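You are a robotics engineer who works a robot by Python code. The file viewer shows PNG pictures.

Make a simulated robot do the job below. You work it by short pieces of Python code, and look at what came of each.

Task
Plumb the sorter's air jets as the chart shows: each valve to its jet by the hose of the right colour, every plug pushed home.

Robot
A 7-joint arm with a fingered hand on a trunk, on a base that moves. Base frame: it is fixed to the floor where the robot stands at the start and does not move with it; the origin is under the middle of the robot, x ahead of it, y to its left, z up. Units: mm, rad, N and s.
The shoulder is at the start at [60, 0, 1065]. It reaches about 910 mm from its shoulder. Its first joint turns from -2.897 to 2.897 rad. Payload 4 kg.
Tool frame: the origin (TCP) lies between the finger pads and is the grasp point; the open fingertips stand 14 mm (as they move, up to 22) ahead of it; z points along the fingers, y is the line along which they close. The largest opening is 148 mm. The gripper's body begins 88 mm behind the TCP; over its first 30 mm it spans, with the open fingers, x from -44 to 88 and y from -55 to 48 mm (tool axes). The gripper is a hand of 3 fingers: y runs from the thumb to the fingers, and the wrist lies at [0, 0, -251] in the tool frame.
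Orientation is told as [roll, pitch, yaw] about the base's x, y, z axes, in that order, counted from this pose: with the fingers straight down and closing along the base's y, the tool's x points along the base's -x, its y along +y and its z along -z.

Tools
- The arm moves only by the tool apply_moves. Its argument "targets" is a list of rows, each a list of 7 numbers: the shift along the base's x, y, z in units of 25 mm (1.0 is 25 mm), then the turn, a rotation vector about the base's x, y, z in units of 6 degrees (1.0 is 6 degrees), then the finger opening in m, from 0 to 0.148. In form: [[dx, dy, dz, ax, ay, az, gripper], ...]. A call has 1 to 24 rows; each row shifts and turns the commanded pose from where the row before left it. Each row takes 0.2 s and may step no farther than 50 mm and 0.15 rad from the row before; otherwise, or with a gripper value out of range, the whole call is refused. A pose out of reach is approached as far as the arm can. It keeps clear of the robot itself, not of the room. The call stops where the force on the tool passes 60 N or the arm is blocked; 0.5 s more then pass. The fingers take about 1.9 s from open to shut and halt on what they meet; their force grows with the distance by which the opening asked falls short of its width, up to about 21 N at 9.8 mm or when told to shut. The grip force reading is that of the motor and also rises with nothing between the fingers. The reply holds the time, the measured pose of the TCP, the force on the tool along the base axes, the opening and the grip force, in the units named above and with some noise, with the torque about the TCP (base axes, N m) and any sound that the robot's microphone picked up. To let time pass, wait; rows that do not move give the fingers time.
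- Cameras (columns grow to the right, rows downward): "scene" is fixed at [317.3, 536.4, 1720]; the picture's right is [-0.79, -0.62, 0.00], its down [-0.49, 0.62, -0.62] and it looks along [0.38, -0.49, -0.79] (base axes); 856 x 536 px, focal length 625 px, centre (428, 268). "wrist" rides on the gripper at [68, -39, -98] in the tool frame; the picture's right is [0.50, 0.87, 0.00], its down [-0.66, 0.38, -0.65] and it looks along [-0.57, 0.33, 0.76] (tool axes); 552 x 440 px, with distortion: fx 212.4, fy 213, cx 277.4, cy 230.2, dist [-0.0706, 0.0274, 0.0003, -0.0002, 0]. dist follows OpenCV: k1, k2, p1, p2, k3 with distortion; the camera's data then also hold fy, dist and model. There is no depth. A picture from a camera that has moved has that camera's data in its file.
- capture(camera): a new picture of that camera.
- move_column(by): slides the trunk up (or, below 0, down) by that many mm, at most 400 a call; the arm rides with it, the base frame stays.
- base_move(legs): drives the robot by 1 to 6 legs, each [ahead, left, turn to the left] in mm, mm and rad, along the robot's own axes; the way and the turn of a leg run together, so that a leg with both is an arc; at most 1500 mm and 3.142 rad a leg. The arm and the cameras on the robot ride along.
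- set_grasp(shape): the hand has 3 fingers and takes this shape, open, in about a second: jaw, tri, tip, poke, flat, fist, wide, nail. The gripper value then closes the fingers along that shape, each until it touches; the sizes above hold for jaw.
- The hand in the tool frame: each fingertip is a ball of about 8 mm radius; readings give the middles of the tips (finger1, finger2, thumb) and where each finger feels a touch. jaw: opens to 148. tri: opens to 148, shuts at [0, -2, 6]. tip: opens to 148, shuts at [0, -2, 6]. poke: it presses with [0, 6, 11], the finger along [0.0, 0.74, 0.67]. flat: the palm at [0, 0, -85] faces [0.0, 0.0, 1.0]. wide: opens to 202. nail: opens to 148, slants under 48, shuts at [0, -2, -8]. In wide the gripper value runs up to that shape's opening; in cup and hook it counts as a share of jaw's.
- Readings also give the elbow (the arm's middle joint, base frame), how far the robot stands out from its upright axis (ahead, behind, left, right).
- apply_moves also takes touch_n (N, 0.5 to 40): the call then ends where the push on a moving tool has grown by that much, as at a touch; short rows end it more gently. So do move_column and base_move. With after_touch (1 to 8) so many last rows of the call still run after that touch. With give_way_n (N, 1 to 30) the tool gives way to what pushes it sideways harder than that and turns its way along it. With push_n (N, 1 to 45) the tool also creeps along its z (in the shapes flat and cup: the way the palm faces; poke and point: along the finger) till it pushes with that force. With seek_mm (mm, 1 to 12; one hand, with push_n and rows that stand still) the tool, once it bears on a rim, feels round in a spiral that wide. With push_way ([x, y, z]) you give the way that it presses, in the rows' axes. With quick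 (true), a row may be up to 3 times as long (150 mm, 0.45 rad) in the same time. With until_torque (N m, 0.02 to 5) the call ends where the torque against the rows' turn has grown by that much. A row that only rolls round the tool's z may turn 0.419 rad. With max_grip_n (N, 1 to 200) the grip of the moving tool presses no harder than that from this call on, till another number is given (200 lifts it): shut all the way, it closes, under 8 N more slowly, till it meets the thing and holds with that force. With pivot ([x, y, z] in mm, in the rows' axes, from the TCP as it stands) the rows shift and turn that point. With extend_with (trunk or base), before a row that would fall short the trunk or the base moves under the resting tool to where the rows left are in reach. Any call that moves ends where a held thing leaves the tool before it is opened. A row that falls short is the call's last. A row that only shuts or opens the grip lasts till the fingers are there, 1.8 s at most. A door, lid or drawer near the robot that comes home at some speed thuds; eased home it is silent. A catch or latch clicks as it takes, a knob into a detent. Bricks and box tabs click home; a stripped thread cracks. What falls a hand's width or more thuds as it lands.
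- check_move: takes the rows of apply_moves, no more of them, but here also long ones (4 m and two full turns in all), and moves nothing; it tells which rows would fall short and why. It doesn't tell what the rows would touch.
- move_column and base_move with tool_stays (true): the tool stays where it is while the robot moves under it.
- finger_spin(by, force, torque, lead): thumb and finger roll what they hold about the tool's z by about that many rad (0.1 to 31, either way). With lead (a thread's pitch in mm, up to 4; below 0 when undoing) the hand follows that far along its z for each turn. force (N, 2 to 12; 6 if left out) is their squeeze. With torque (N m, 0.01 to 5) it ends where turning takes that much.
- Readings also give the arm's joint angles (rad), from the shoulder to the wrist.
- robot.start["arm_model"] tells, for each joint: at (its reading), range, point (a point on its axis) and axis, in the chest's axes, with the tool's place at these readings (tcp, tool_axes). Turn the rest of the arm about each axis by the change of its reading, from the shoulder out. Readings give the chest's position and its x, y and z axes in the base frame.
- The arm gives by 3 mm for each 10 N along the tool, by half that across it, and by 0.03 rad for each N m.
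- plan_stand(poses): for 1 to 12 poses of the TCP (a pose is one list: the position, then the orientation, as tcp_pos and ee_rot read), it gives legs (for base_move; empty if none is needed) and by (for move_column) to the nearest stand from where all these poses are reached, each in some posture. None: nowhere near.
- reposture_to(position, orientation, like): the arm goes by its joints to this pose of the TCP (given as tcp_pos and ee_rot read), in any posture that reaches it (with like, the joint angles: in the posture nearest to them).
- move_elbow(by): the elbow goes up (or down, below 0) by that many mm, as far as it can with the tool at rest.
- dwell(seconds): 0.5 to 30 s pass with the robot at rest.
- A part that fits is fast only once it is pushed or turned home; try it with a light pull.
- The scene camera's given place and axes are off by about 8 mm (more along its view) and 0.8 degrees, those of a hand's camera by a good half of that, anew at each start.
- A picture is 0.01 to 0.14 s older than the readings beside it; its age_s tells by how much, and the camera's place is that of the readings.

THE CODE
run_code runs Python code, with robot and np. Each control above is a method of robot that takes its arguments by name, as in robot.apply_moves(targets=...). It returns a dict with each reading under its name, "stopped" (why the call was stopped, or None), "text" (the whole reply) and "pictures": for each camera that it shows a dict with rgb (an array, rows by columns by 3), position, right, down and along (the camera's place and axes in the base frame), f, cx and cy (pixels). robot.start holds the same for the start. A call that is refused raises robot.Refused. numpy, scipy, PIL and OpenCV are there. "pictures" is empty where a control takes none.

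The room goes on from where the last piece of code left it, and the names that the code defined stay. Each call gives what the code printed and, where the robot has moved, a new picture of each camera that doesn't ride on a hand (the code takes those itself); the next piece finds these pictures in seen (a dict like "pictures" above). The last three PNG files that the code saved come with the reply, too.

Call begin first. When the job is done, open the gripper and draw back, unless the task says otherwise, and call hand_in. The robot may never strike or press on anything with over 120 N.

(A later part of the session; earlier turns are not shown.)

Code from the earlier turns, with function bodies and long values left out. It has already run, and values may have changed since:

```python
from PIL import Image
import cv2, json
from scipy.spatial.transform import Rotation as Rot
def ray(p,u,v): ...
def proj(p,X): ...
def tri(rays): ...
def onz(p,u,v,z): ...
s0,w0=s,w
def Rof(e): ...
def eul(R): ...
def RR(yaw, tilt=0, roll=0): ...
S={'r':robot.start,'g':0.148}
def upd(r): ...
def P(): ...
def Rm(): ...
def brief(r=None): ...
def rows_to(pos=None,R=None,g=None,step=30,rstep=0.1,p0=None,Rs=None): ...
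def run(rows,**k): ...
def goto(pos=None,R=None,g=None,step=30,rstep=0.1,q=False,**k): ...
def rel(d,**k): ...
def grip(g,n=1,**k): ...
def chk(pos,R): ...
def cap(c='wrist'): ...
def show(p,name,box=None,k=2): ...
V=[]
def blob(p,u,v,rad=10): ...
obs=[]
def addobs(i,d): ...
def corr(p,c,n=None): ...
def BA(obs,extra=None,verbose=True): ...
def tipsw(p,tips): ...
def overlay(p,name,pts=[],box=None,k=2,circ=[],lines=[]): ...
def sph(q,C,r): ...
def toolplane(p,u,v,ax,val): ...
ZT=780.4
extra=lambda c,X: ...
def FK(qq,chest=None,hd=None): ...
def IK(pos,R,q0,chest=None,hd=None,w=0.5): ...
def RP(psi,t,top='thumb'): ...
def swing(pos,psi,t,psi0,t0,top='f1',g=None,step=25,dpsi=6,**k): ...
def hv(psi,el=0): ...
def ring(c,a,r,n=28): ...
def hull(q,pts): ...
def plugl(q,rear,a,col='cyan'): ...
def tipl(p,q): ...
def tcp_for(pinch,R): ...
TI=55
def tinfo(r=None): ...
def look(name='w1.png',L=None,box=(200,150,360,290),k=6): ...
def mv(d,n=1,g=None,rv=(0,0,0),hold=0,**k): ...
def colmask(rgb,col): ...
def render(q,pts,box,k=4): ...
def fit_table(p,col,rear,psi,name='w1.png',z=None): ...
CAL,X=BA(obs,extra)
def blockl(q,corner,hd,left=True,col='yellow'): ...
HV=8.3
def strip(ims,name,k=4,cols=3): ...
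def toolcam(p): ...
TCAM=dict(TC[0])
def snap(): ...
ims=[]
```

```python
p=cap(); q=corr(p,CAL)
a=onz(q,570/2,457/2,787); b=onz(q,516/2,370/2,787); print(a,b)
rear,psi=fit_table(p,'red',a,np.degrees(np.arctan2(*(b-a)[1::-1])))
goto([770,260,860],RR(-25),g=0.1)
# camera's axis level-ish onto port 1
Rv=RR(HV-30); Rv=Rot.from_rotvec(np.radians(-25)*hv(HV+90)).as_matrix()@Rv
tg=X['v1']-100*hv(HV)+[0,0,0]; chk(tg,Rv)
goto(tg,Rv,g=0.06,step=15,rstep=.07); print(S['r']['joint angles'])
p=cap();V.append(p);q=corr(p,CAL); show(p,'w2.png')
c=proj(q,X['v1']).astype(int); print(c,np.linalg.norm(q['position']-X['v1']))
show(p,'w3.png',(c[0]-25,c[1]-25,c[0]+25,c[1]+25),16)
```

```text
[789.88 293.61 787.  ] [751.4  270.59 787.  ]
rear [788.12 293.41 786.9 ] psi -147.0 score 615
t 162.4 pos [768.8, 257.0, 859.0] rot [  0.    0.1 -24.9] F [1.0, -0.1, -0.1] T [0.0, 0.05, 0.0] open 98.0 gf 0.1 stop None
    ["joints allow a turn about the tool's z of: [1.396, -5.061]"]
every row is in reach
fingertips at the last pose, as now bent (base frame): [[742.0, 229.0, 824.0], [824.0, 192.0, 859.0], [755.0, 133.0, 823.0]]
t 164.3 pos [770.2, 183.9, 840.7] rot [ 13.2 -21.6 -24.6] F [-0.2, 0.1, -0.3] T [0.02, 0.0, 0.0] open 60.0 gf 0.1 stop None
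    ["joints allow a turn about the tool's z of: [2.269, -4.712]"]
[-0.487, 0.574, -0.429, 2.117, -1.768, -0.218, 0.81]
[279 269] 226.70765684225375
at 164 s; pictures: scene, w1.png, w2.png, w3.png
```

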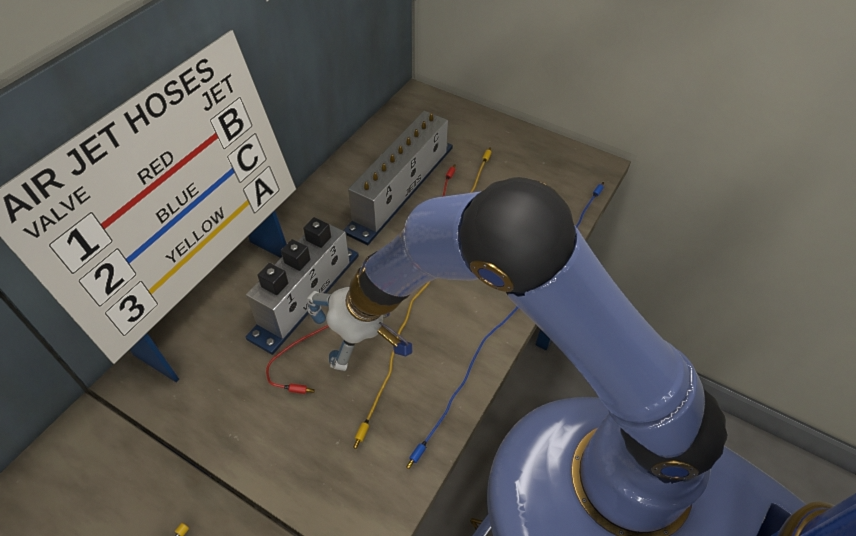

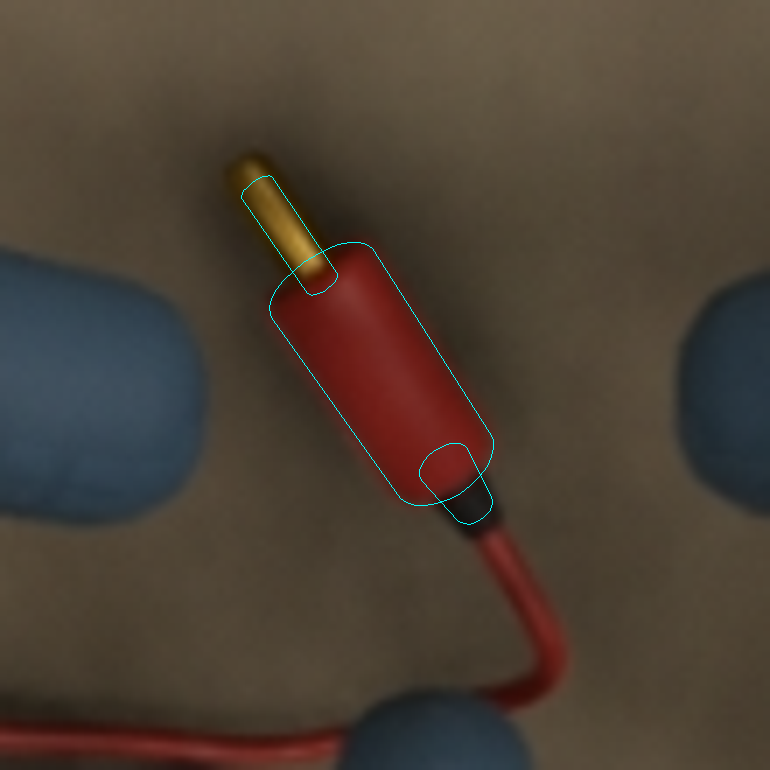

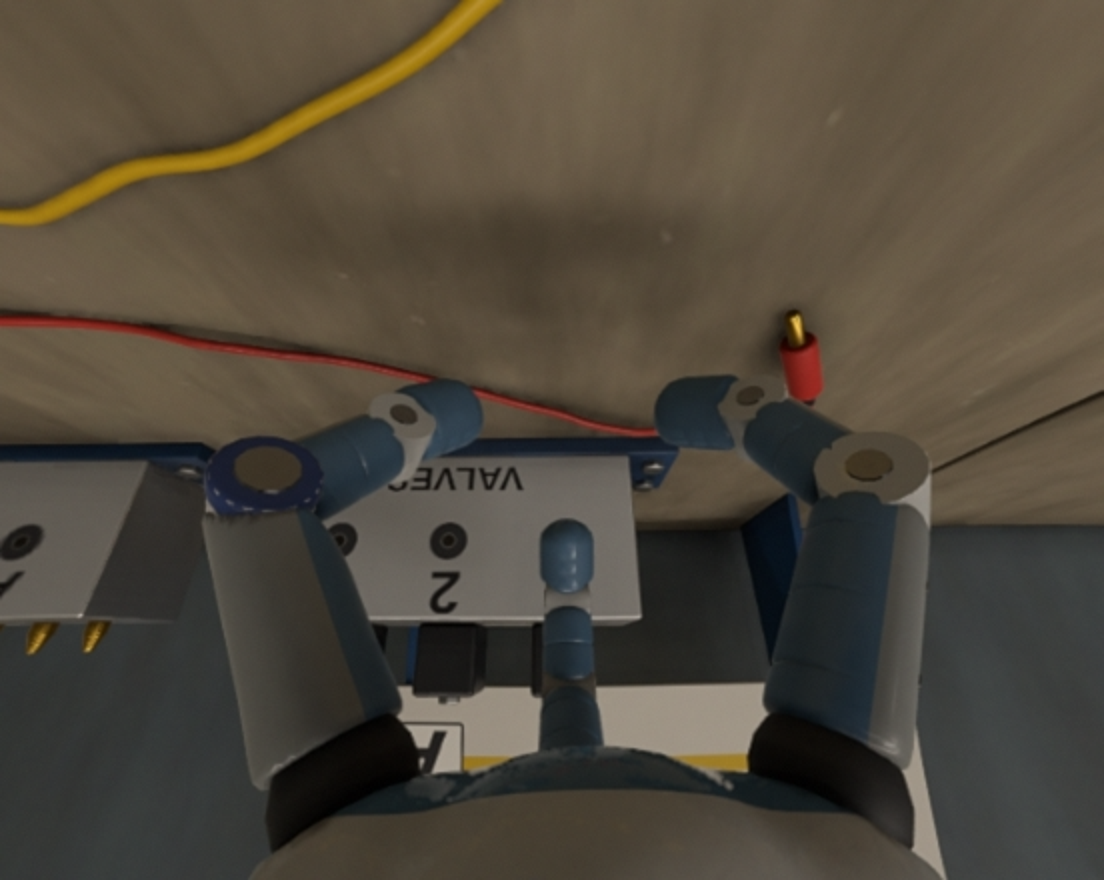

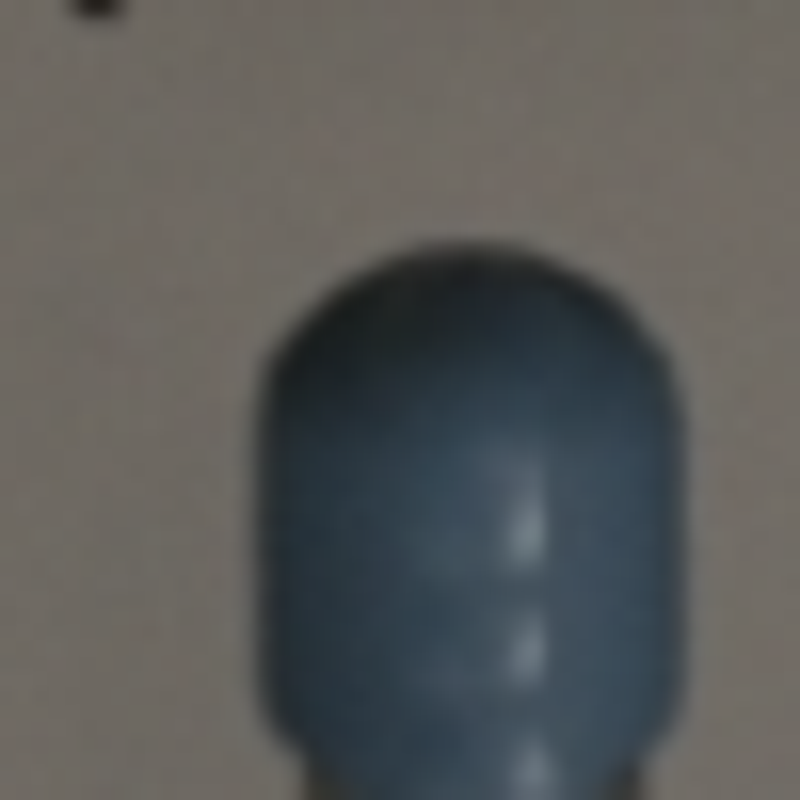

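```python
def rect(p,C,hd,half=14,res=0.05):
    q=corr(p,CAL); s=hv(hd-90); g=np.arange(-half,half,res)
    A,B=np.meshgrid(g,-g); Pw=C+A[...,None]*s+B[...,None]*np.array([0,0,1.])
    uv=proj(q,Pw.reshape(-1,3)).reshape(*A.shape,2).astype(np.float32)
    return cv2.remap(p['rgb'],uv[...,0],uv[...,1],cv2.INTER_LANCZOS4)
goto(X['v1']-62*hv(HV)+28*hv(HV+90),Rv,g=0.03,step=10)
p=cap();V.append(p); show(p,'w2.png')
ims=[rect(V[6],X['v1'],HV),rect(V[8],X['v1'],HV),rect(p,X['v1'],HV)]
a=np.clip(np.hstack(ims)*1.8,0,255).astype(np.uint8); Image.fromarray(a).save('w1.png')
```

```text
t 165.7 pos [803.1, 216.4, 838.1] rot [ 13.2 -21.3 -24. ] F [-0.3, 0.7, 0.3] T [0.01, 0.02, 0.0] open 30.9 gf 0.0 stop None
    ["joints allow a turn about the tool's z of: [1.92, -4.887]"]
at 166 s; pictures: scene, w2.png, w1.png
```

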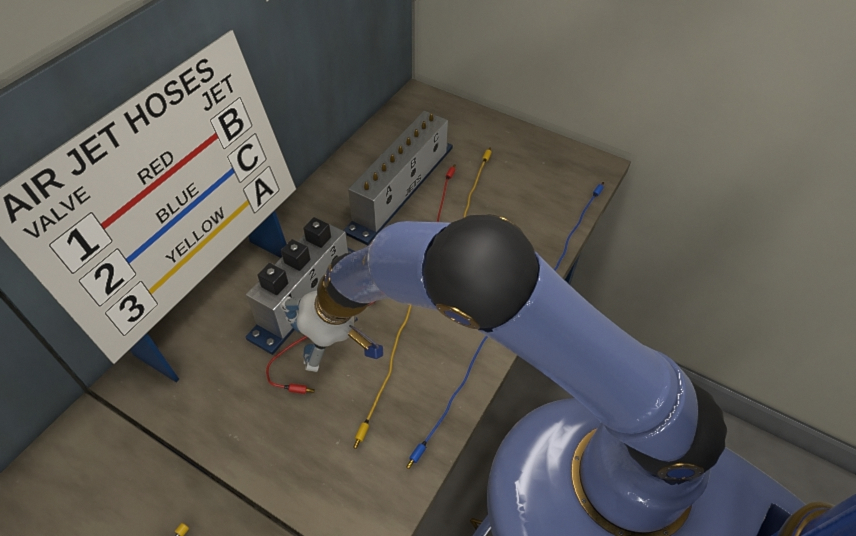

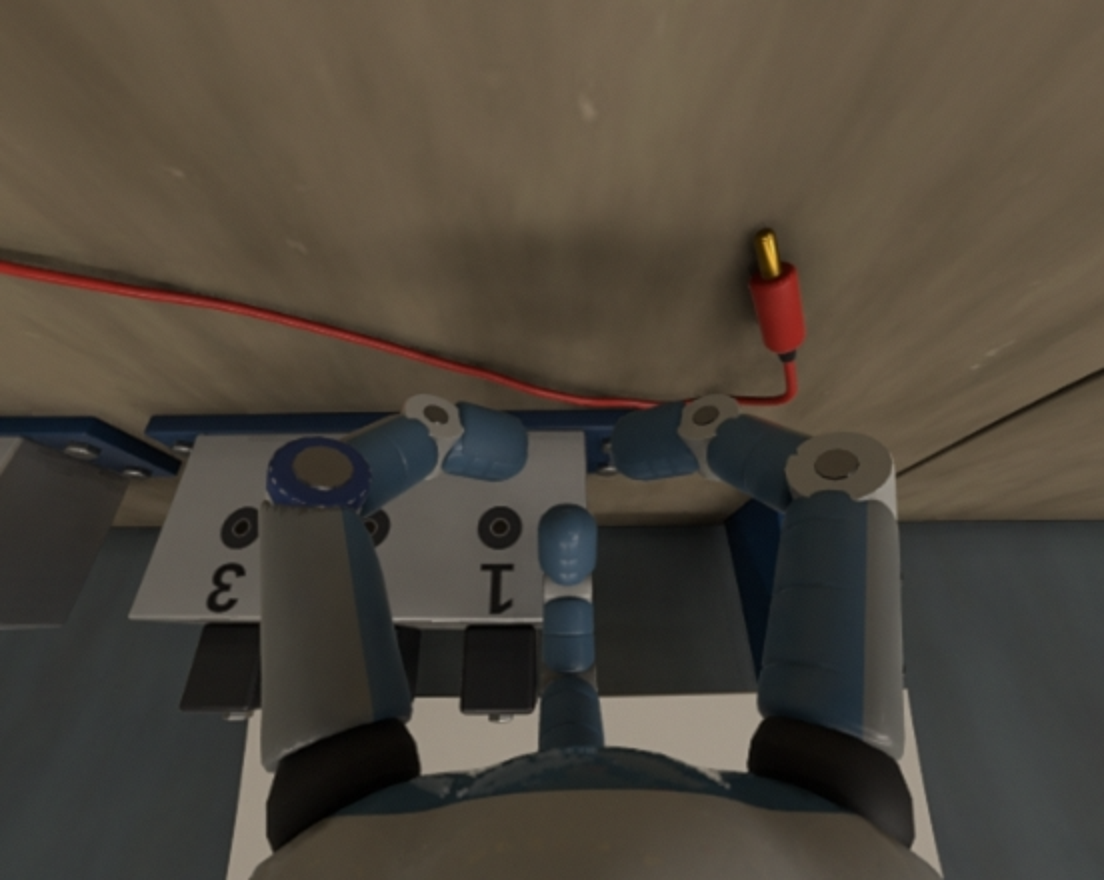

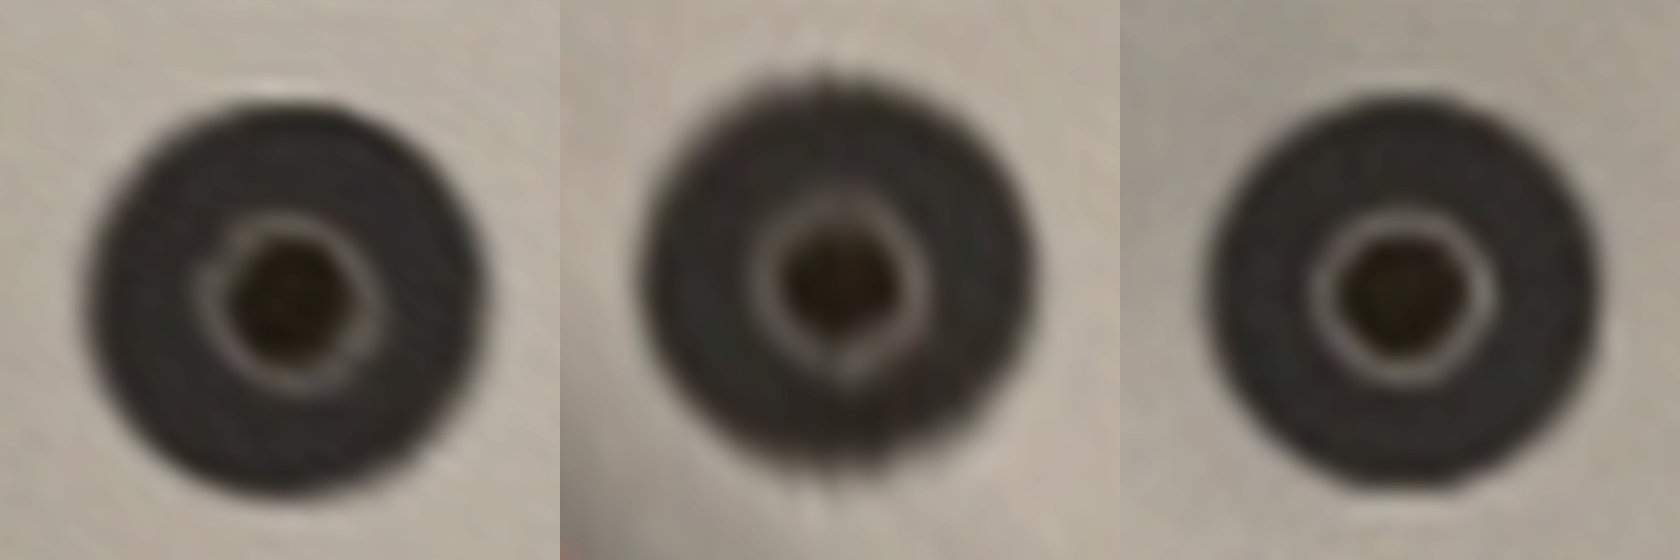

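```python
LP=14.5
def tplane(u,v,ax,val):
    o,d=ray(TCAM,u,v); return o+d*(val-o[ax])/d[ax]
print('knuckle',tplane(150+78/4-.5,130+416/4-.5,0,9.5),'dist',tplane(150+311/4-.5,130+327/4-.5,0,8))
addobs(len(V)-1,dict(v1=(500,527),tm=(132,617)))
addobs(len(V)-2,dict(v2=(448,540),A=(21,541),tp=(641,617),jp=(82,614)))
CAL,X=BA(obs,extra)
def finger_pts(r_d=36,z_d=-11.5,r_k=51,z_k=-39):
    L=[]
    for al in (30,150,270):
        u=np.array([np.cos(np.radians(al)),np.sin(np.radians(al)),0])
        L+=[(u*r_d+[0,0,z_d],9),(u*r_k+[0,0,z_k],10.5),(u*38+[0,0,-88],12)]
    return L
tip=np.array([-37.5,-4.5,-8])
for pit in (0,8,12,16,20,25):
    row=[]
    for yw in (0,8,12,16,20,25):
        n=RR(yw,pit).T@[1,0,0]
        row.append(tip@n-max(c@n+r for c,r in finger_pts()))
    print(pit,np.round(row,1))
```

```text
knuckle [  9.5  -56.63 -39.55] dist [  8.   -37.95 -10.83]
10 v1 -0.3 0.3 [21.15 22.36]
9 v2 -0.0 0.3 [17.52 19.21]
9 A -0.2 0.5 [13.78 24.72]
cal [ 8.1  -7.76 -1.94] [ 0.01 -0.02  0.49] sd [1.07 1.34 1.3 ] [0.15 0.17 0.19] rms 0.4320995895876254
A [ 911.26 -100.65  839.71] [1.56 1.7  1.93]
B [ 921.77 -187.39  841.25] [2.01 2.13 2.27]
bt [551.89 270.18 786.89] [1.41 1.78 0.69]
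jp [905.92 -51.26 877.99] [1.67 1.57 1.78]
rt [672.76 398.83 786.8 ] [1.27 1.75 0.68]
tm [892.09  41.13 878.81] [1.37 1.42 1.58]
tp [864.33 236.35 877.8 ] [1.12 1.14 1.32]
v1 [868.51 196.72 839.51] [0.91 1.1  1.28]
v2 [876.78 137.29 839.72] [0.94 1.14 1.34]
v3 [885.66  78.01 839.49] [1.01 1.18 1.43]
yt [634.31 298.44 787.01] [1.18 1.51 0.67]
0 [-17.2 -12.9 -10.8  -8.6  -6.5  -3.9]
8 [-12.8  -8.6  -6.5  -4.4  -2.4   0.1]
12 [-10.6  -6.4  -4.3  -2.3  -0.3   2.1]
16 [-8.4 -4.2 -2.2 -0.2  1.8  4.1]
20 [-6.2 -2.  -0.   1.9  3.8  6.1]
25 [-3.4  0.7  2.6  4.1  5.5  7. ]
at 166 s; pictures: none, as the robot has not moved
```

```python
def pick(col,rear,psi,off=14.2,flip=False,first=True,yoff=-5):
    # nail grip; 'off' = distance from the plug's rear face to the hand's middle
    yw=lambda s:(s-180 if not flip else s)
    if first:
        Rd=RR(yw(psi)); tg=rear+off*hv(psi)-Rd@[0,yoff,0]; tg[2]=ZT+30
        goto(tg,Rd,g=0.042,step=15,rstep=.09); print(S['r']['joint angles'])
        rear,psi=fit_table(cap(),col,rear,psi,'f1.png')
    Rd=RR(yw(psi)); tg=rear+off*hv(psi)-Rd@[0,yoff,0]; tg[2]=ZT+8
    goto(tg,Rd,g=0.034,step=8,hold=0) if False else goto(tg,Rd,g=0.034,step=8)
    return rear,psi
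def inhand_table(col,rear,psi,name='f2.png'):
    # plug on the table, relative to the hand, from the fixed camera-to-tool calibration
    p=cap(); p2=dict(p); R=Rm()
    r0,ps=fit_table(fixcam(p),col,rear,psi,name)
    print('in tool: rear',(r0-P())@R,'dir',hv(ps)@R); return r0,ps
def fixcam(p):
    p=dict(p); R=p['R']
    p['position']=p['tcp']+R@NOM['position']
    for k in('right','down','along'): p[k]=R@NOM[k]
    return p
NOM={k:np.mean([((v[k]-v['tcp']) if k=='position' else v[k])@v['R'] for v in V],0) for k in('position','right','down','along')}
TC=[toolcam(v) for v in V]
for k in('position','right','down','along'): TCAM[k]=np.mean([t[k] for t in TC],0)
print(NOM)
goto([770,260,860],RR(0),g=0.042,step=15,rstep=.09)
rear,psi=pick('red',rear,psi%360)
rear,psi=inhand_table('red',rear,psi)
```

```text
{'position': array([ 67.17, -38.84, -97.42]), 'right': array([0.5 , 0.87, 0.  ]), 'down': array([-0.66,  0.38, -0.65]), 'along': array([-0.57,  0.33,  0.76])}
t 167.5 pos [769.9, 260.9, 862.3] rot [ 0.  -0.3  0.1] F [0.3, 0.2, 0.2] T [0.0, 0.03, 0.01] open 40.0 gf 0.1 stop None
    ["joints allow a turn about the tool's z of: [1.92, -4.538]"]
t 169.2 pos [772.9, 286.2, 807.7] rot [-0.2  0.4 32.9] F [1.2, 0.2, -0.1] T [0.01, 0.0, 0.01] open 40.0 gf 0.0 stop None
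    ["joints allow a turn about the tool's z of: [2.443, -4.014]"]
[-0.733, 0.922, -0.614, 1.559, -2.505, -0.876, 0.883]
rear [785.64 296.43 786.9 ] psi 223.5 score 758
t 170.4 pos [771.5, 290.9, 788.9] rot [ 0.1 -0.2 43.7] F [0.0, 0.2, -0.5] T [-0.03, 0.0, 0.0] open 33.1 gf 0.0 stop None
    ["joints allow a turn about the tool's z of: [2.618, -3.84]"]
rear [783.73 296.95 786.9 ] psi 226.9 score 963
in tool: rear [-13.02  -4.07   2.03] dir [ 1.   -0.06 -0.  ]
at 170 s; pictures: scene, f1.png, f2.png
```

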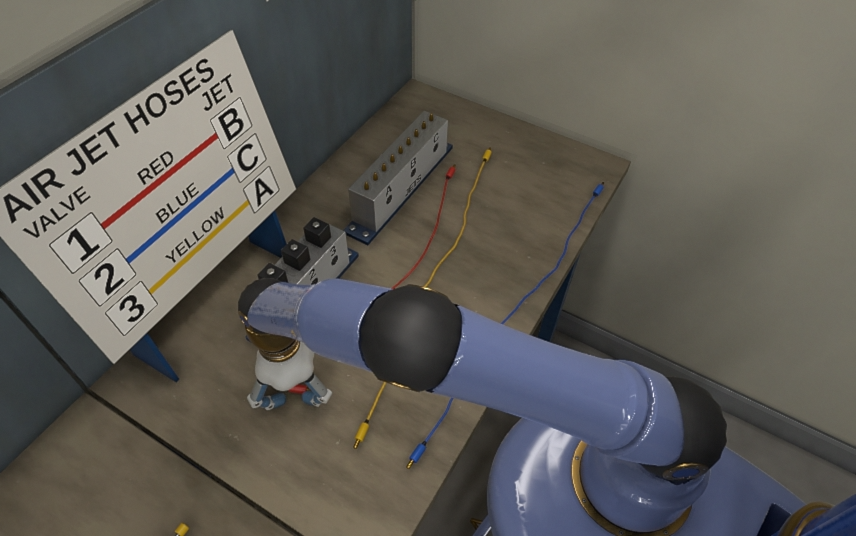

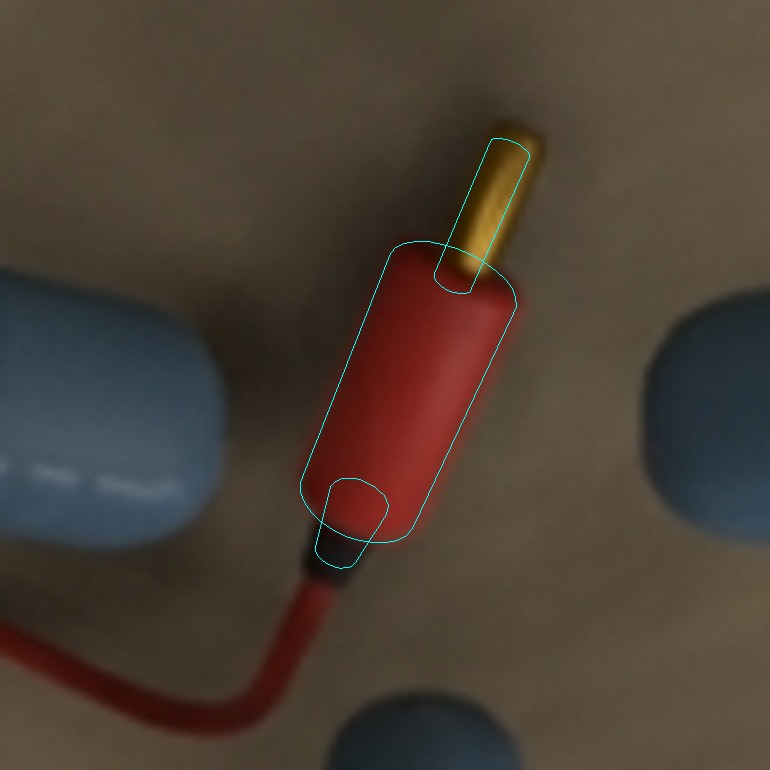

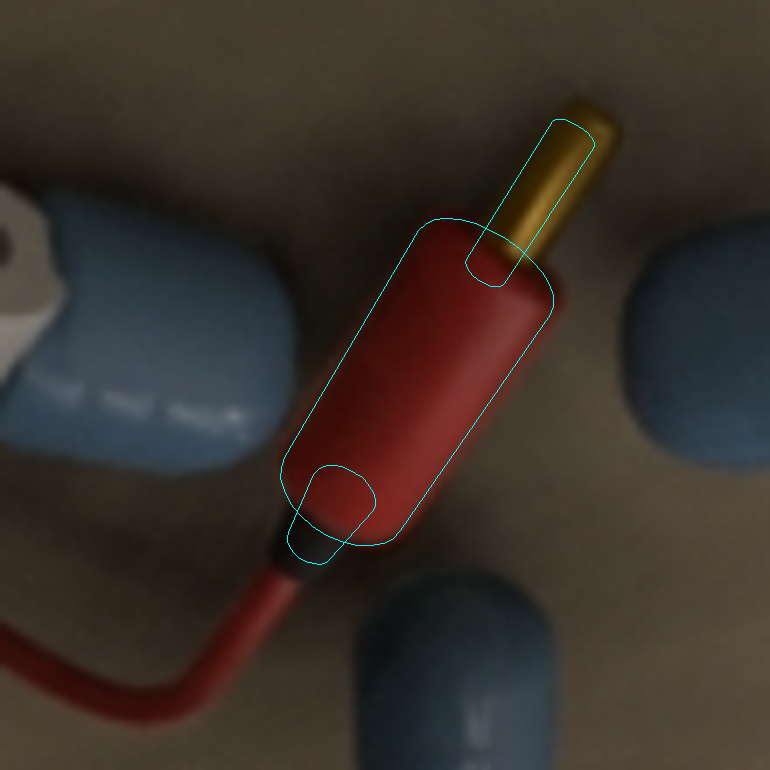

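```python
W=[cap()]
mv([0,0,25],3)
goto(P()+[0,0,0],RR(100),g=0.1,rstep=.1); W.append(cap())
goto(P()+[-20,10,0],RR(-20),rstep=.1); W.append(cap())
ims=[]
for p in W:
    c=proj(corr(p,CAL),rear+14*hv(psi)).astype(int); print(c); ims.append(p['rgb'][c[1]-55:c[1]+55,c[0]-55:c[0]+55]); p['o']=c-55
strip([np.clip(i*1.5,0,255).astype(np.uint8) for i in ims],'w1.png',k=5)
```

```text
t 171.4 pos [771.8, 290.2, 815.2] rot [ 0.1 -0.2 43.7] F [0.4, 0.5, -0.5] T [0.0, 0.01, 0.0] open 33.1 gf 0.2 stop None
    ["joints allow a turn about the tool's z of: [2.618, -3.84]"]
tips [[22.1, 11.0, -7.8], [-21.5, 12.2, -7.4], [-0.4, -25.5, -7.1]] touch None meanF None
t 173.9 pos [773.3, 291.9, 814.8] rot [ 0.2  0.1 99.9] F [0.6, -0.3, -0.1] T [-0.01, 0.01, 0.02] open 97.9 gf 0.1 stop None
    ["joints allow a turn about the tool's z of: [3.491, -2.967]"]
t 178.4 pos [751.1, 303.9, 814.5] rot [ -0.2   0.1 -20.2] F [0.1, 0.0, -0.6] T [0.01, 0.03, -0.04] open 97.9 gf 0.0 stop None
    ["joints allow a turn about the tool's z of: [1.396, -5.061]"]
[281 228]
[285 204]
[256 228]
at 178 s; pictures: scene, w1.png
```

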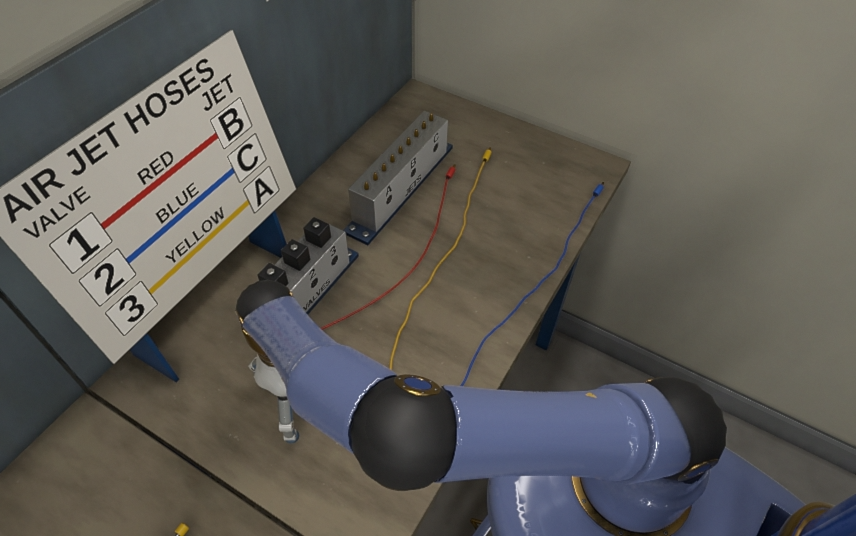

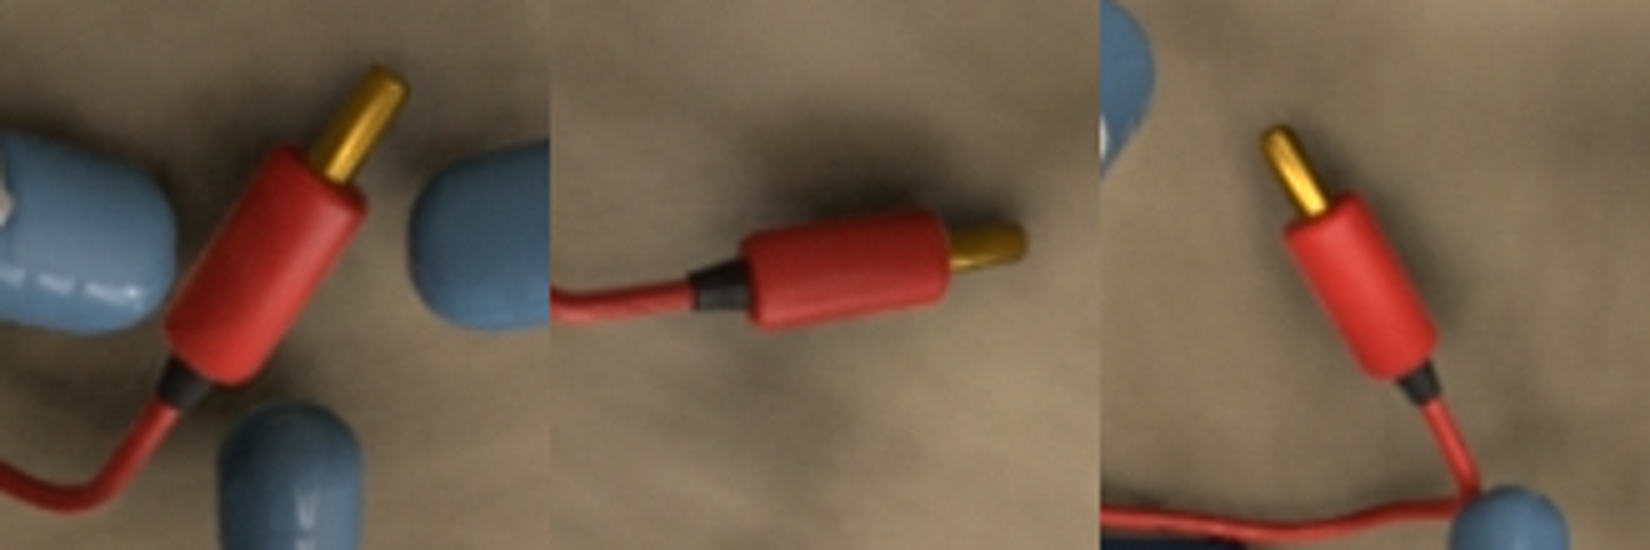

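```python
def px(p,u,v,i): return p['o'][0]+(u-550*i)/5-.5,p['o'][1]+v/5-.5
for nm,pp in dict(tip=[(392,76),(1025,240),(1273,131)],collar=[(171,402),(691,293),(1429,400)],bend=[(85,495),(560,305),(1472,490)]).items():
    print(nm,tri([ray(corr(fixcam(p),CAL),*px(p,*uv,i)) for i,(p,uv) in enumerate(zip(W,pp))]))
```

```text
tip (array([752.6 , 268.29, 780.35]), [0.3, 0.4, 0.7])
collar (array([789.81, 297.69, 795.14]), [0.8, 0.4, 0.6])
bend (array([804.4 , 306.7 , 800.56]), [0.8, 0.1, 0.8])
at 178 s; pictures: none, as the robot has not moved
```

```python
w0c=corr(w0|{'R':Rof(robot.start['ee_rot'])},CAL)
for a,b in [((262,190),(485,633)),((230,122),(469,729)),((131,311),(643,661)),((109,277),(644,702))]:
    print(tri([ray(s0,*a),ray(w0c,b[0]/2,b[1]/2)]))
tipP=np.array([752.6,268.3,782.7]); colP=np.array([789.8,297.7,797.4]); ax=(tipP-colP)/np.linalg.norm(tipP-colP)
psi=np.degrees(np.arctan2(ax[1],ax[0]))%360; rear=colP+8*ax; print(psi,rear)
print(S['r']['joint angles'],S['r']['chest position'],S['r']['robot x, y, heading'])
for t,dp in((40,0),(38,6),(35,6)):
  Rg=RP(psi+dp,t,'f1'); pin=rear+8*ax; pin[2]=ZT+8.4; tg=tcp_for(pin,Rg); print(t,dp,'wrist',tg-251*Rg[:,2],'cam',tg+Rg@TCAM['position'])
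  for ch in([222,125,1065],[240,230,1065],[240,230,1150]):
    for q0 in ([-.7,.9,-.6,1.5,-2.5,-1.5,.8],[0,.9,0,1.5,0,1.5,-2.5],[0,.9,0,1.5,0,1.5,2.5]):
        qq,e=IK(tg,Rg,np.array(q0),ch,0); print('  ',ch,qq,round(e,1))
```

```text
(array([1009.03,  112.6 ,  968.09]), [1.1, 1.1])
(array([1037.12,  116.4 , 1100.1 ]), [1.4, 1.4])
(array([972.47, 400.4 , 966.61]), [2.5, 2.5])
(array([ 983.87,  397.99, 1033.86]), [3.9, 3.9])
218.32011393677746 [783.81 292.96 795.03]
[-1.016, 1.063, -1.004, 1.632, -2.129, -1.049, 1.613] [221.2, 122.3, 1063.6] [220.4, 123.4, 0.007]
40 0 wrist [902.22 386.54 990.71] cam [848.93 245.03 901.47]
   [222, 125, 1065] [-0.46  1.58 -0.56  0.22 -2.81 -2.01  0.69] 10.5
   [222, 125, 1065] [-0.42  1.57 -0.2   0.22 -0.    2.   -2.41] 10.6
   [222, 125, 1065] [-0.92  1.82 -1.83  1.15  1.38  2.01  3.  ] 88.0
   [240, 230, 1065] [-0.52  1.34 -0.66  0.9  -2.84 -1.65  0.42] 0.0
   [240, 230, 1065] [-0.28  1.25 -0.07  0.9  -0.21  1.64 -2.47] 0.0
   [240, 230, 1065] [-0.77  1.86 -1.85  1.12  1.35  2.01  3.  ] 29.6
   [240, 230, 1150] [-0.48  1.54 -0.65  0.74 -2.78 -1.61  0.47] 0.0
   [240, 230, 1150] [-0.28  1.46 -0.08  0.73 -0.19  1.59 -2.46] 0.0
   [240, 230, 1150] [-0.78  2.04 -1.91  1.15  1.57  1.98  3.  ] 50.9
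38 6 wrist [886.15 394.02 996.12] cam [850.23 249.94 902.41]
   [222, 125, 1065] [-0.49  1.59 -0.72  0.23 -2.69 -1.98  0.58] 0.5
   [222, 125, 1065] [-0.43  1.57 -0.1   0.23 -0.14  1.97 -2.48] 0.6
   [222, 125, 1065] [-0.91  1.84 -1.88  1.1   1.43  2.01  3.  ] 66.0
   [240, 230, 1065] [-0.58  1.29 -0.68  1.02 -2.86 -1.54  0.33] 0.0
   [240, 230, 1065] [-0.3   1.19 -0.06  1.01 -0.25  1.53 -2.52] 0.0
   [240, 230, 1065] [-0.77  1.88 -1.9   1.07  1.4   2.01  3.  ] 7.5
   [240, 230, 1150] [-0.54  1.47 -0.64  0.89 -2.82 -1.48  0.38] 0.0
   [240, 230, 1150] [-0.3   1.39 -0.07  0.88 -0.23  1.47 -2.5 ] 0.0
   [240, 230, 1150] [-0.79  2.04 -1.91  1.12  1.57  1.93  3.  ] 29.7
35 6 wrist [ 878.24  386.29 1003.76] cam [845.95 245.76 903.57]
   [222, 125, 1065] [-0.58  1.44 -0.66  0.58 -2.76 -1.78  0.52] 0.0
   [222, 125, 1065] [-0.43  1.38 -0.05  0.57 -0.16  1.76 -2.45] 0.0
   [222, 125, 1065] [-0.91  1.85 -1.9   1.14  1.48  2.01  3.  ] 60.1
   [240, 230, 1065] [-0.58  1.24 -0.66  1.09 -2.86 -1.46  0.32] 0.0
   [240, 230, 1065] [-0.29  1.14 -0.04  1.09 -0.25  1.46 -2.51] 0.0
   [240, 230, 1065] [-0.77  1.89 -1.93  1.1   1.46  2.01  3.  ] 1.5
   [240, 230, 1150] [-0.55  1.42 -0.63  0.98 -2.81 -1.39  0.36] 0.0
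   [240, 230, 1150] [-0.29  1.33 -0.06  0.98 -0.23  1.38 -2.5 ] 0.0
   [240, 230, 1150] [-0.8   2.02 -1.86  1.15  1.57  1.9   3.  ] 23.4
at 178 s; pictures: none, as the robot has not moved
```

```python
LP=13.5
RED=(tipP,colP)
yr=np.array([647.6,259.5,786.9]); yp=108.
Rd=RR(-45)
goto([700,320,850],RR(-30),g=0.07,step=20)
goto([660,300,835],Rd,step=15)
yr,yp=fit_table(fixcam(cap()),'yellow',yr,yp,'f1.png'); tinfo(); print(S['r']['joint angles'])
```

```text
t 179.6 pos [700.6, 319.3, 850.2] rot [  0.2  -0.3 -29.7] F [-0.8, 0.7, -0.6] T [0.02, 0.0, -0.04] open 70.5 gf 0.1 stop None
    ["joints allow a turn about the tool's z of: [1.396, -5.236]"]
t 180.8 pos [660.1, 300.3, 834.6] rot [ -0.2   0.2 -45.3] F [0.0, -0.3, -0.3] T [-0.03, 0.0, 0.02] open 70.5 gf 0.0 stop None
    ["joints allow a turn about the tool's z of: [1.222, -5.411]"]
rear [645.33 265.48 786.9 ] psi 108.6 score 479
tips [[37.0, 21.3, 5.5], [-37.2, 21.3, 5.0], [-0.1, -43.2, 5.4]] touch None meanF None
[-1.285, 0.939, -1.136, 1.993, -2.072, -0.99, 1.955]
at 181 s; pictures: scene, f1.png
```

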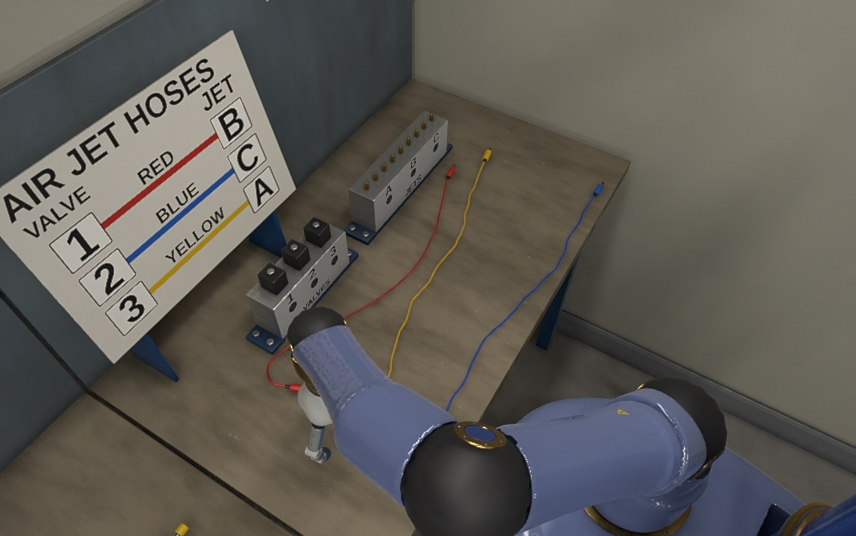

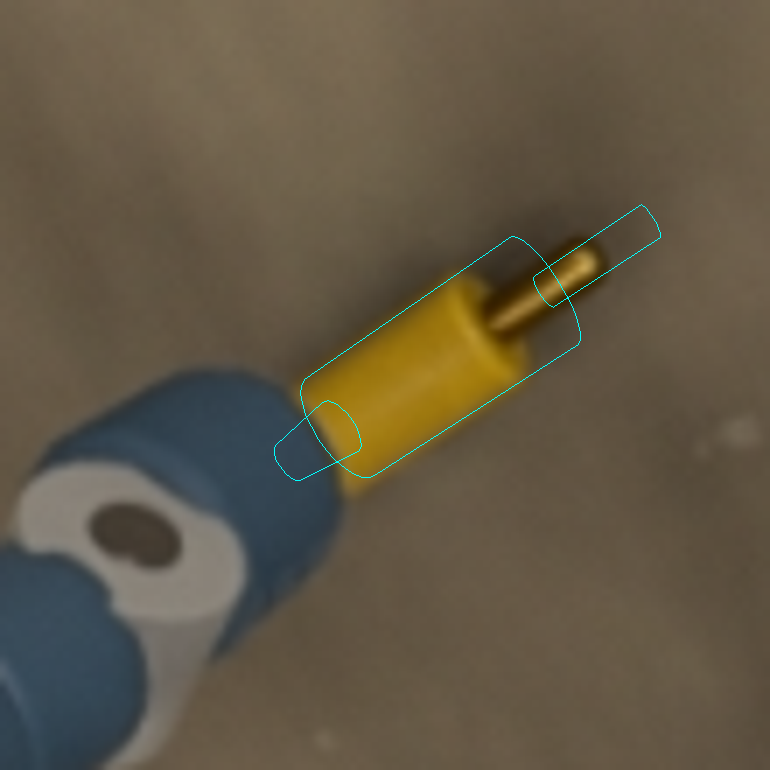

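```python
pt=X['yt']-1.5*hv(108); R=Rm()
tg=pt-R@[37,21.3,5.5]; tg[2]=ZT+14+9+6
goto(tg+[0,0,10],step=12); goto(tg,step=5)
def snapat(Pw,h=50):
    p=cap(); c=proj(corr(p,CAL),Pw).astype(int); c=np.clip(c,h,[552-h,440-h]); return p['rgb'][c[1]-h:c[1]+h,c[0]-h:c[0]+h]
ctr=X['yt']-28*hv(108)
ims=[snapat(ctr,60)]
mv([0,0,-14],10,touch_n=2); ims.append(snapat(ctr,60))
mv([0,0,14],7,hold=4); ims.append(snapat(ctr,60))
strip(ims,'w1.png',k=4)
```

```text
t 182.2 pos [644.5, 255.1, 818.3] rot [ -0.2   0.2 -45.2] F [0.2, -0.3, 0.0] T [0.01, -0.02, 0.01] open 70.5 gf 0.1 stop None
    ["joints allow a turn about the tool's z of: [1.222, -5.411]"]
t 182.9 pos [646.9, 255.0, 809.9] rot [ -0.3   0.2 -45.2] F [-0.1, -0.9, 0.0] T [0.0, -0.03, -0.03] open 70.5 gf 0.0 stop None
    ["joints allow a turn about the tool's z of: [1.222, -5.411]"]
t 185.3 pos [647.8, 256.2, 800.4] rot [ -0.2   0.3 -45.3] F [-0.2, 0.7, 0.6] T [0.01, 0.01, -0.02] open 70.1 gf 0.0 stop stopped in row 9: the force on the tool changed by as much as was asked; the commanded pose now lies on the row's line, as far along as the tool got
    ['touch: [[39.9, 19.7, 13.8], -, -]', "joints allow a turn about the tool's z of: [1.222, -5.411]", "stopped in row 9: the force on the tool changed by as much as was asked; the commanded pose now lies on the row's line, as far along as the tool got"]
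tips [[36.7, 21.6, 4.6], [-37.2, 21.3, 5.0], [-0.1, -43.2, 5.4]] touch [[39.9, 19.7, 13.8], None, None] meanF None
t 187.5 pos [646.9, 256.5, 815.3] rot [ -0.2   0.2 -45.2] F [0.7, 0.0, 0.6] T [0.0, 0.01, -0.01] open 70.1 gf 0.0 stop None
    ['mean force: [-0.06, 0.04, -0.04]', "joints allow a turn about the tool's z of: [1.222, -5.411]"]
tips [[36.6, 20.6, 5.2], [-37.2, 21.3, 5.0], [-0.1, -43.2, 5.4]] touch None meanF [-0.06, 0.04, -0.04]
at 188 s; pictures: scene, w1.png
```

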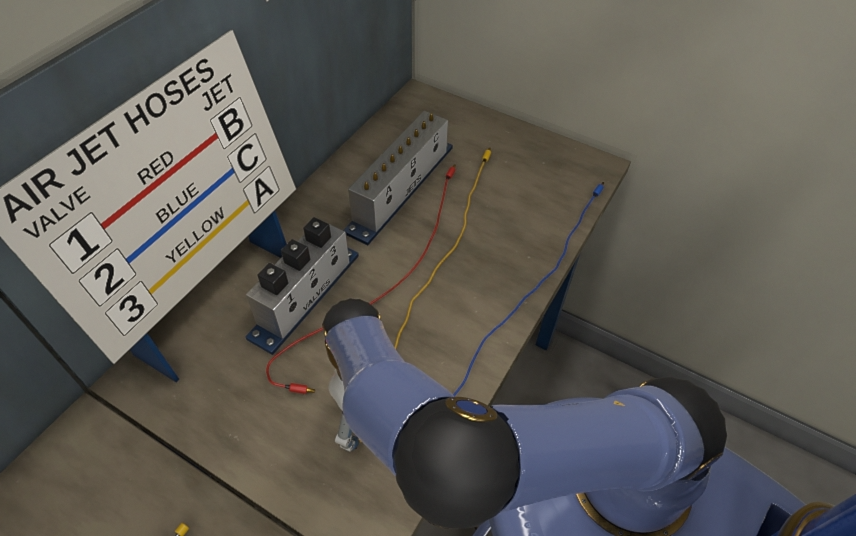

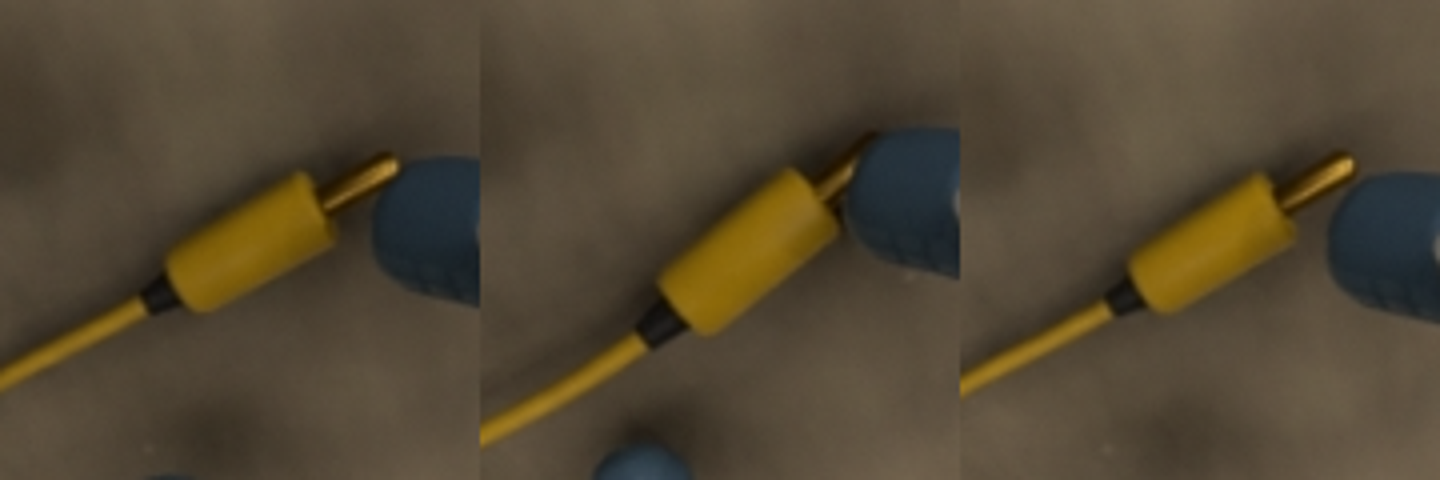

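```python
goto([600,260,1030],RR(-45),step=40)
r=upd(robot.base_move(legs=[[10,110,0]],tool_stays=True)); brief(); print(r['joint angles'],r['robot x, y, heading'],r['stands out'])
q0=np.array(S['r']['joint angles'])
tp=np.array([640,280,1030.]); Rt=RP(218,0,'thumb')
q1,e=IK(tp,Rt,np.array([-.1,.3,0,1.8,0,1.1,-.4])); print(q1,e)
for a in np.linspace(0,1,8): print(FK(q0+a*(q1-q0))[0], FK(q0+a*(q1-q0))[2][5])
```

```text
t 189.2 pos [596.5, 261.7, 1027.3] rot [  0.    0.  -45.2] F [0.0, 0.2, -0.7] T [-0.02, -0.02, 0.01] open 70.1 gf 0.0 stop None
    ["joints allow a turn about the tool's z of: [1.396, -5.411]"]
t 191.9 pos [597.2, 260.5, 1027.9] rot [ -0.1   0.1 -45.2] F [-0.3, 0.4, 0.8] T [0.0, -0.02, -0.01] open 70.1 gf 0.1 stop None
[-1.653, 0.532, -1.897, 2.161, -2.604, -1.222, 1.866] [228.8, 230.8, 0.004] [443.0, 351.0, 326.0, 311.0]
[-0.12  0.04  0.02  2.02 -0.    1.09 -0.52] 0.0005169478904632027
[ 597.67  261.43 1027.74] [ 598.35  260.96 1278.34]
[ 707.92  297.2  1011.37] [ 626.07  255.86 1244.59]
[ 797.38  295.87 1026.71] [ 644.32  252.31 1220.3 ]
[ 847.3   255.16 1047.77] [ 655.16  251.69 1208.62]
[ 846.26  202.4  1051.22] [ 660.    254.07 1210.72]
[ 799.51  177.31 1034.81] [ 659.22  259.19 1225.63]
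[ 724.97  204.84 1018.8 ] [ 652.56  267.4  1250.42]
[ 640.  280. 1030.] [ 640.01  280.   1280.6 ]
at 192 s; pictures: scene
```

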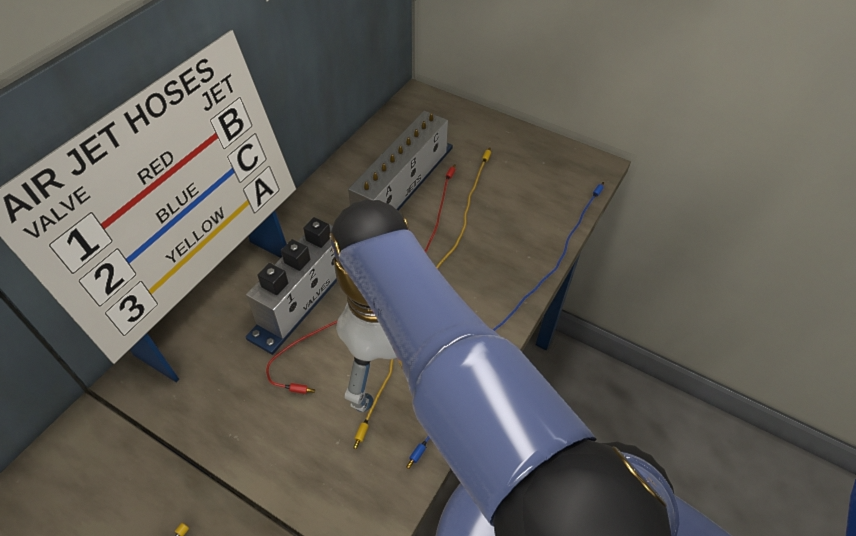

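```python
r=upd(robot.reposture_to(position=tp.tolist(),orientation=eul(Rt).tolist(),like=q1.tolist())); brief(r); print(r['joint angles'])
upd(robot.set_grasp(shape='jaw')); S['g']=0.148
def pinT(r=14.5): return np.array([0,r/2,5.6])
PS,TI=222,38
Rg=RP(PS,TI,'thumb'); pin=rear+8*ax; pin[2]=ZT+8.4
tg=pin-Rg@pinT(); print(tg,tg-251*Rg[:,2])
swing(tg+[-25,-20,60],PS,TI,218,0,top='thumb',g=0.04)
goto(tg+[0,0,32],Rg,step=10); print(S['r']['joint angles'])
look('w1.png',L=lambda q:plugl(q,rear,ax),box=(180,120,400,320),k=5);
```

```text
Traceback (most recent call last):
  File "code47", line 2, in <module>
    r=upd(robot.reposture_to(position=tp.tolist(),orientation=eul(Rt).tolist(),like=q1.tolist())); brief(r); print(r['joint angles'])
          ~~~~~~~~~~~~~~~~~~^^^^^^^^^^^^^^^^^^^^^^^^^^^^^^^^^^^^^^^^^^^^^^^^^^^^^^^^^^^^^^^^^^^^
Refused: it found no way there; nothing moved
at 192 s; pictures: scene
```

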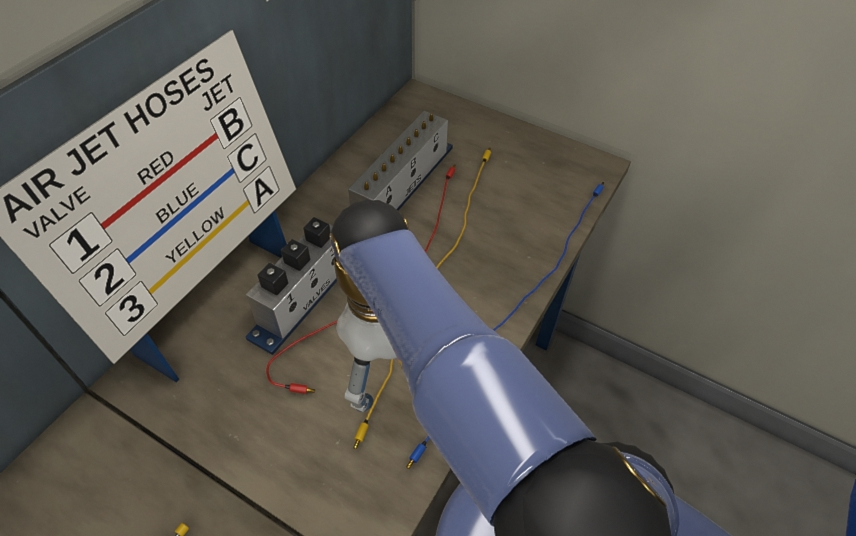

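```python
def repose(q1,n=2):
    q0=np.array(S['r']['joint angles'])
    for a in np.arange(1,n+1)/n:
        qq=q0+a*(q1-q0); pp,Rr,_=FK(qq)
        r=upd(robot.reposture_to(position=pp.tolist(),orientation=eul(Rr).tolist(),like=qq.tolist())); brief(r); print(r['joint angles'])
repose(q1,2)
upd(robot.set_grasp(shape='jaw')); S['g']=0.148
def pinT(r=14.5): return np.array([0,r/2,5.6])
PS,TI=222,38
Rg=RP(PS,TI,'thumb'); pin=rear+8*ax; pin[2]=ZT+8.4
tg=pin-Rg@pinT(); print(tg,tg-251*Rg[:,2])
swing(tg+[-25,-20,60],PS,TI,218,0,top='thumb',g=0.04)
goto(tg+[0,0,32],Rg,step=10); print(S['r']['joint angles'])
look('w1.png',L=lambda q:plugl(q,rear,ax),box=(180,120,400,320),k=5);
```

```text
t 193.8 pos [853.1, 227.4, 1052.8] rot [ 39.4 -36.5 -61.1] F [0.3, 0.3, 0.2] T [0.0, 0.0, 0.0] open 70.1 gf 0.1 stop None
[-0.831, 0.271, -0.876, 2.087, -1.279, -0.058, 0.641]
t 195.7 pos [639.0, 279.7, 1031.3] rot [  0.    0.1 -52.1] F [0.3, 0.2, 1.0] T [0.02, 0.03, 0.02] open 70.1 gf 0.0 stop None
[-0.316, 0.038, -0.182, 2.014, 0.007, 1.089, -0.527]
[776.13 286.71 797.68] [890.97 390.11 995.47]
t 199.0 pos [752.3, 265.1, 855.5] rot [-38.1  -0.1 -47.8] F [0.3, 0.4, -0.2] T [0.03, 0.0, -0.05] open 40.3 gf 0.1 stop None
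    ["joints allow a turn about the tool's z of: [4.189, -2.793]"]
[-0.333, 1.031, -0.185, 1.157, -0.168, 1.543, -0.487] [582.6, 324.6, 1207.0]
t 200.5 pos [774.4, 287.5, 829.3] rot [-37.9  -0.2 -47.8] F [-0.1, 0.7, -0.4] T [0.02, 0.02, 0.01] open 39.6 gf 0.0 stop None
    ["joints allow a turn about the tool's z of: [3.84, -2.793]"]
[-0.337, 1.175, -0.169, 0.941, -0.152, 1.62, -0.471]
at 200 s; pictures: scene, w1.png
```

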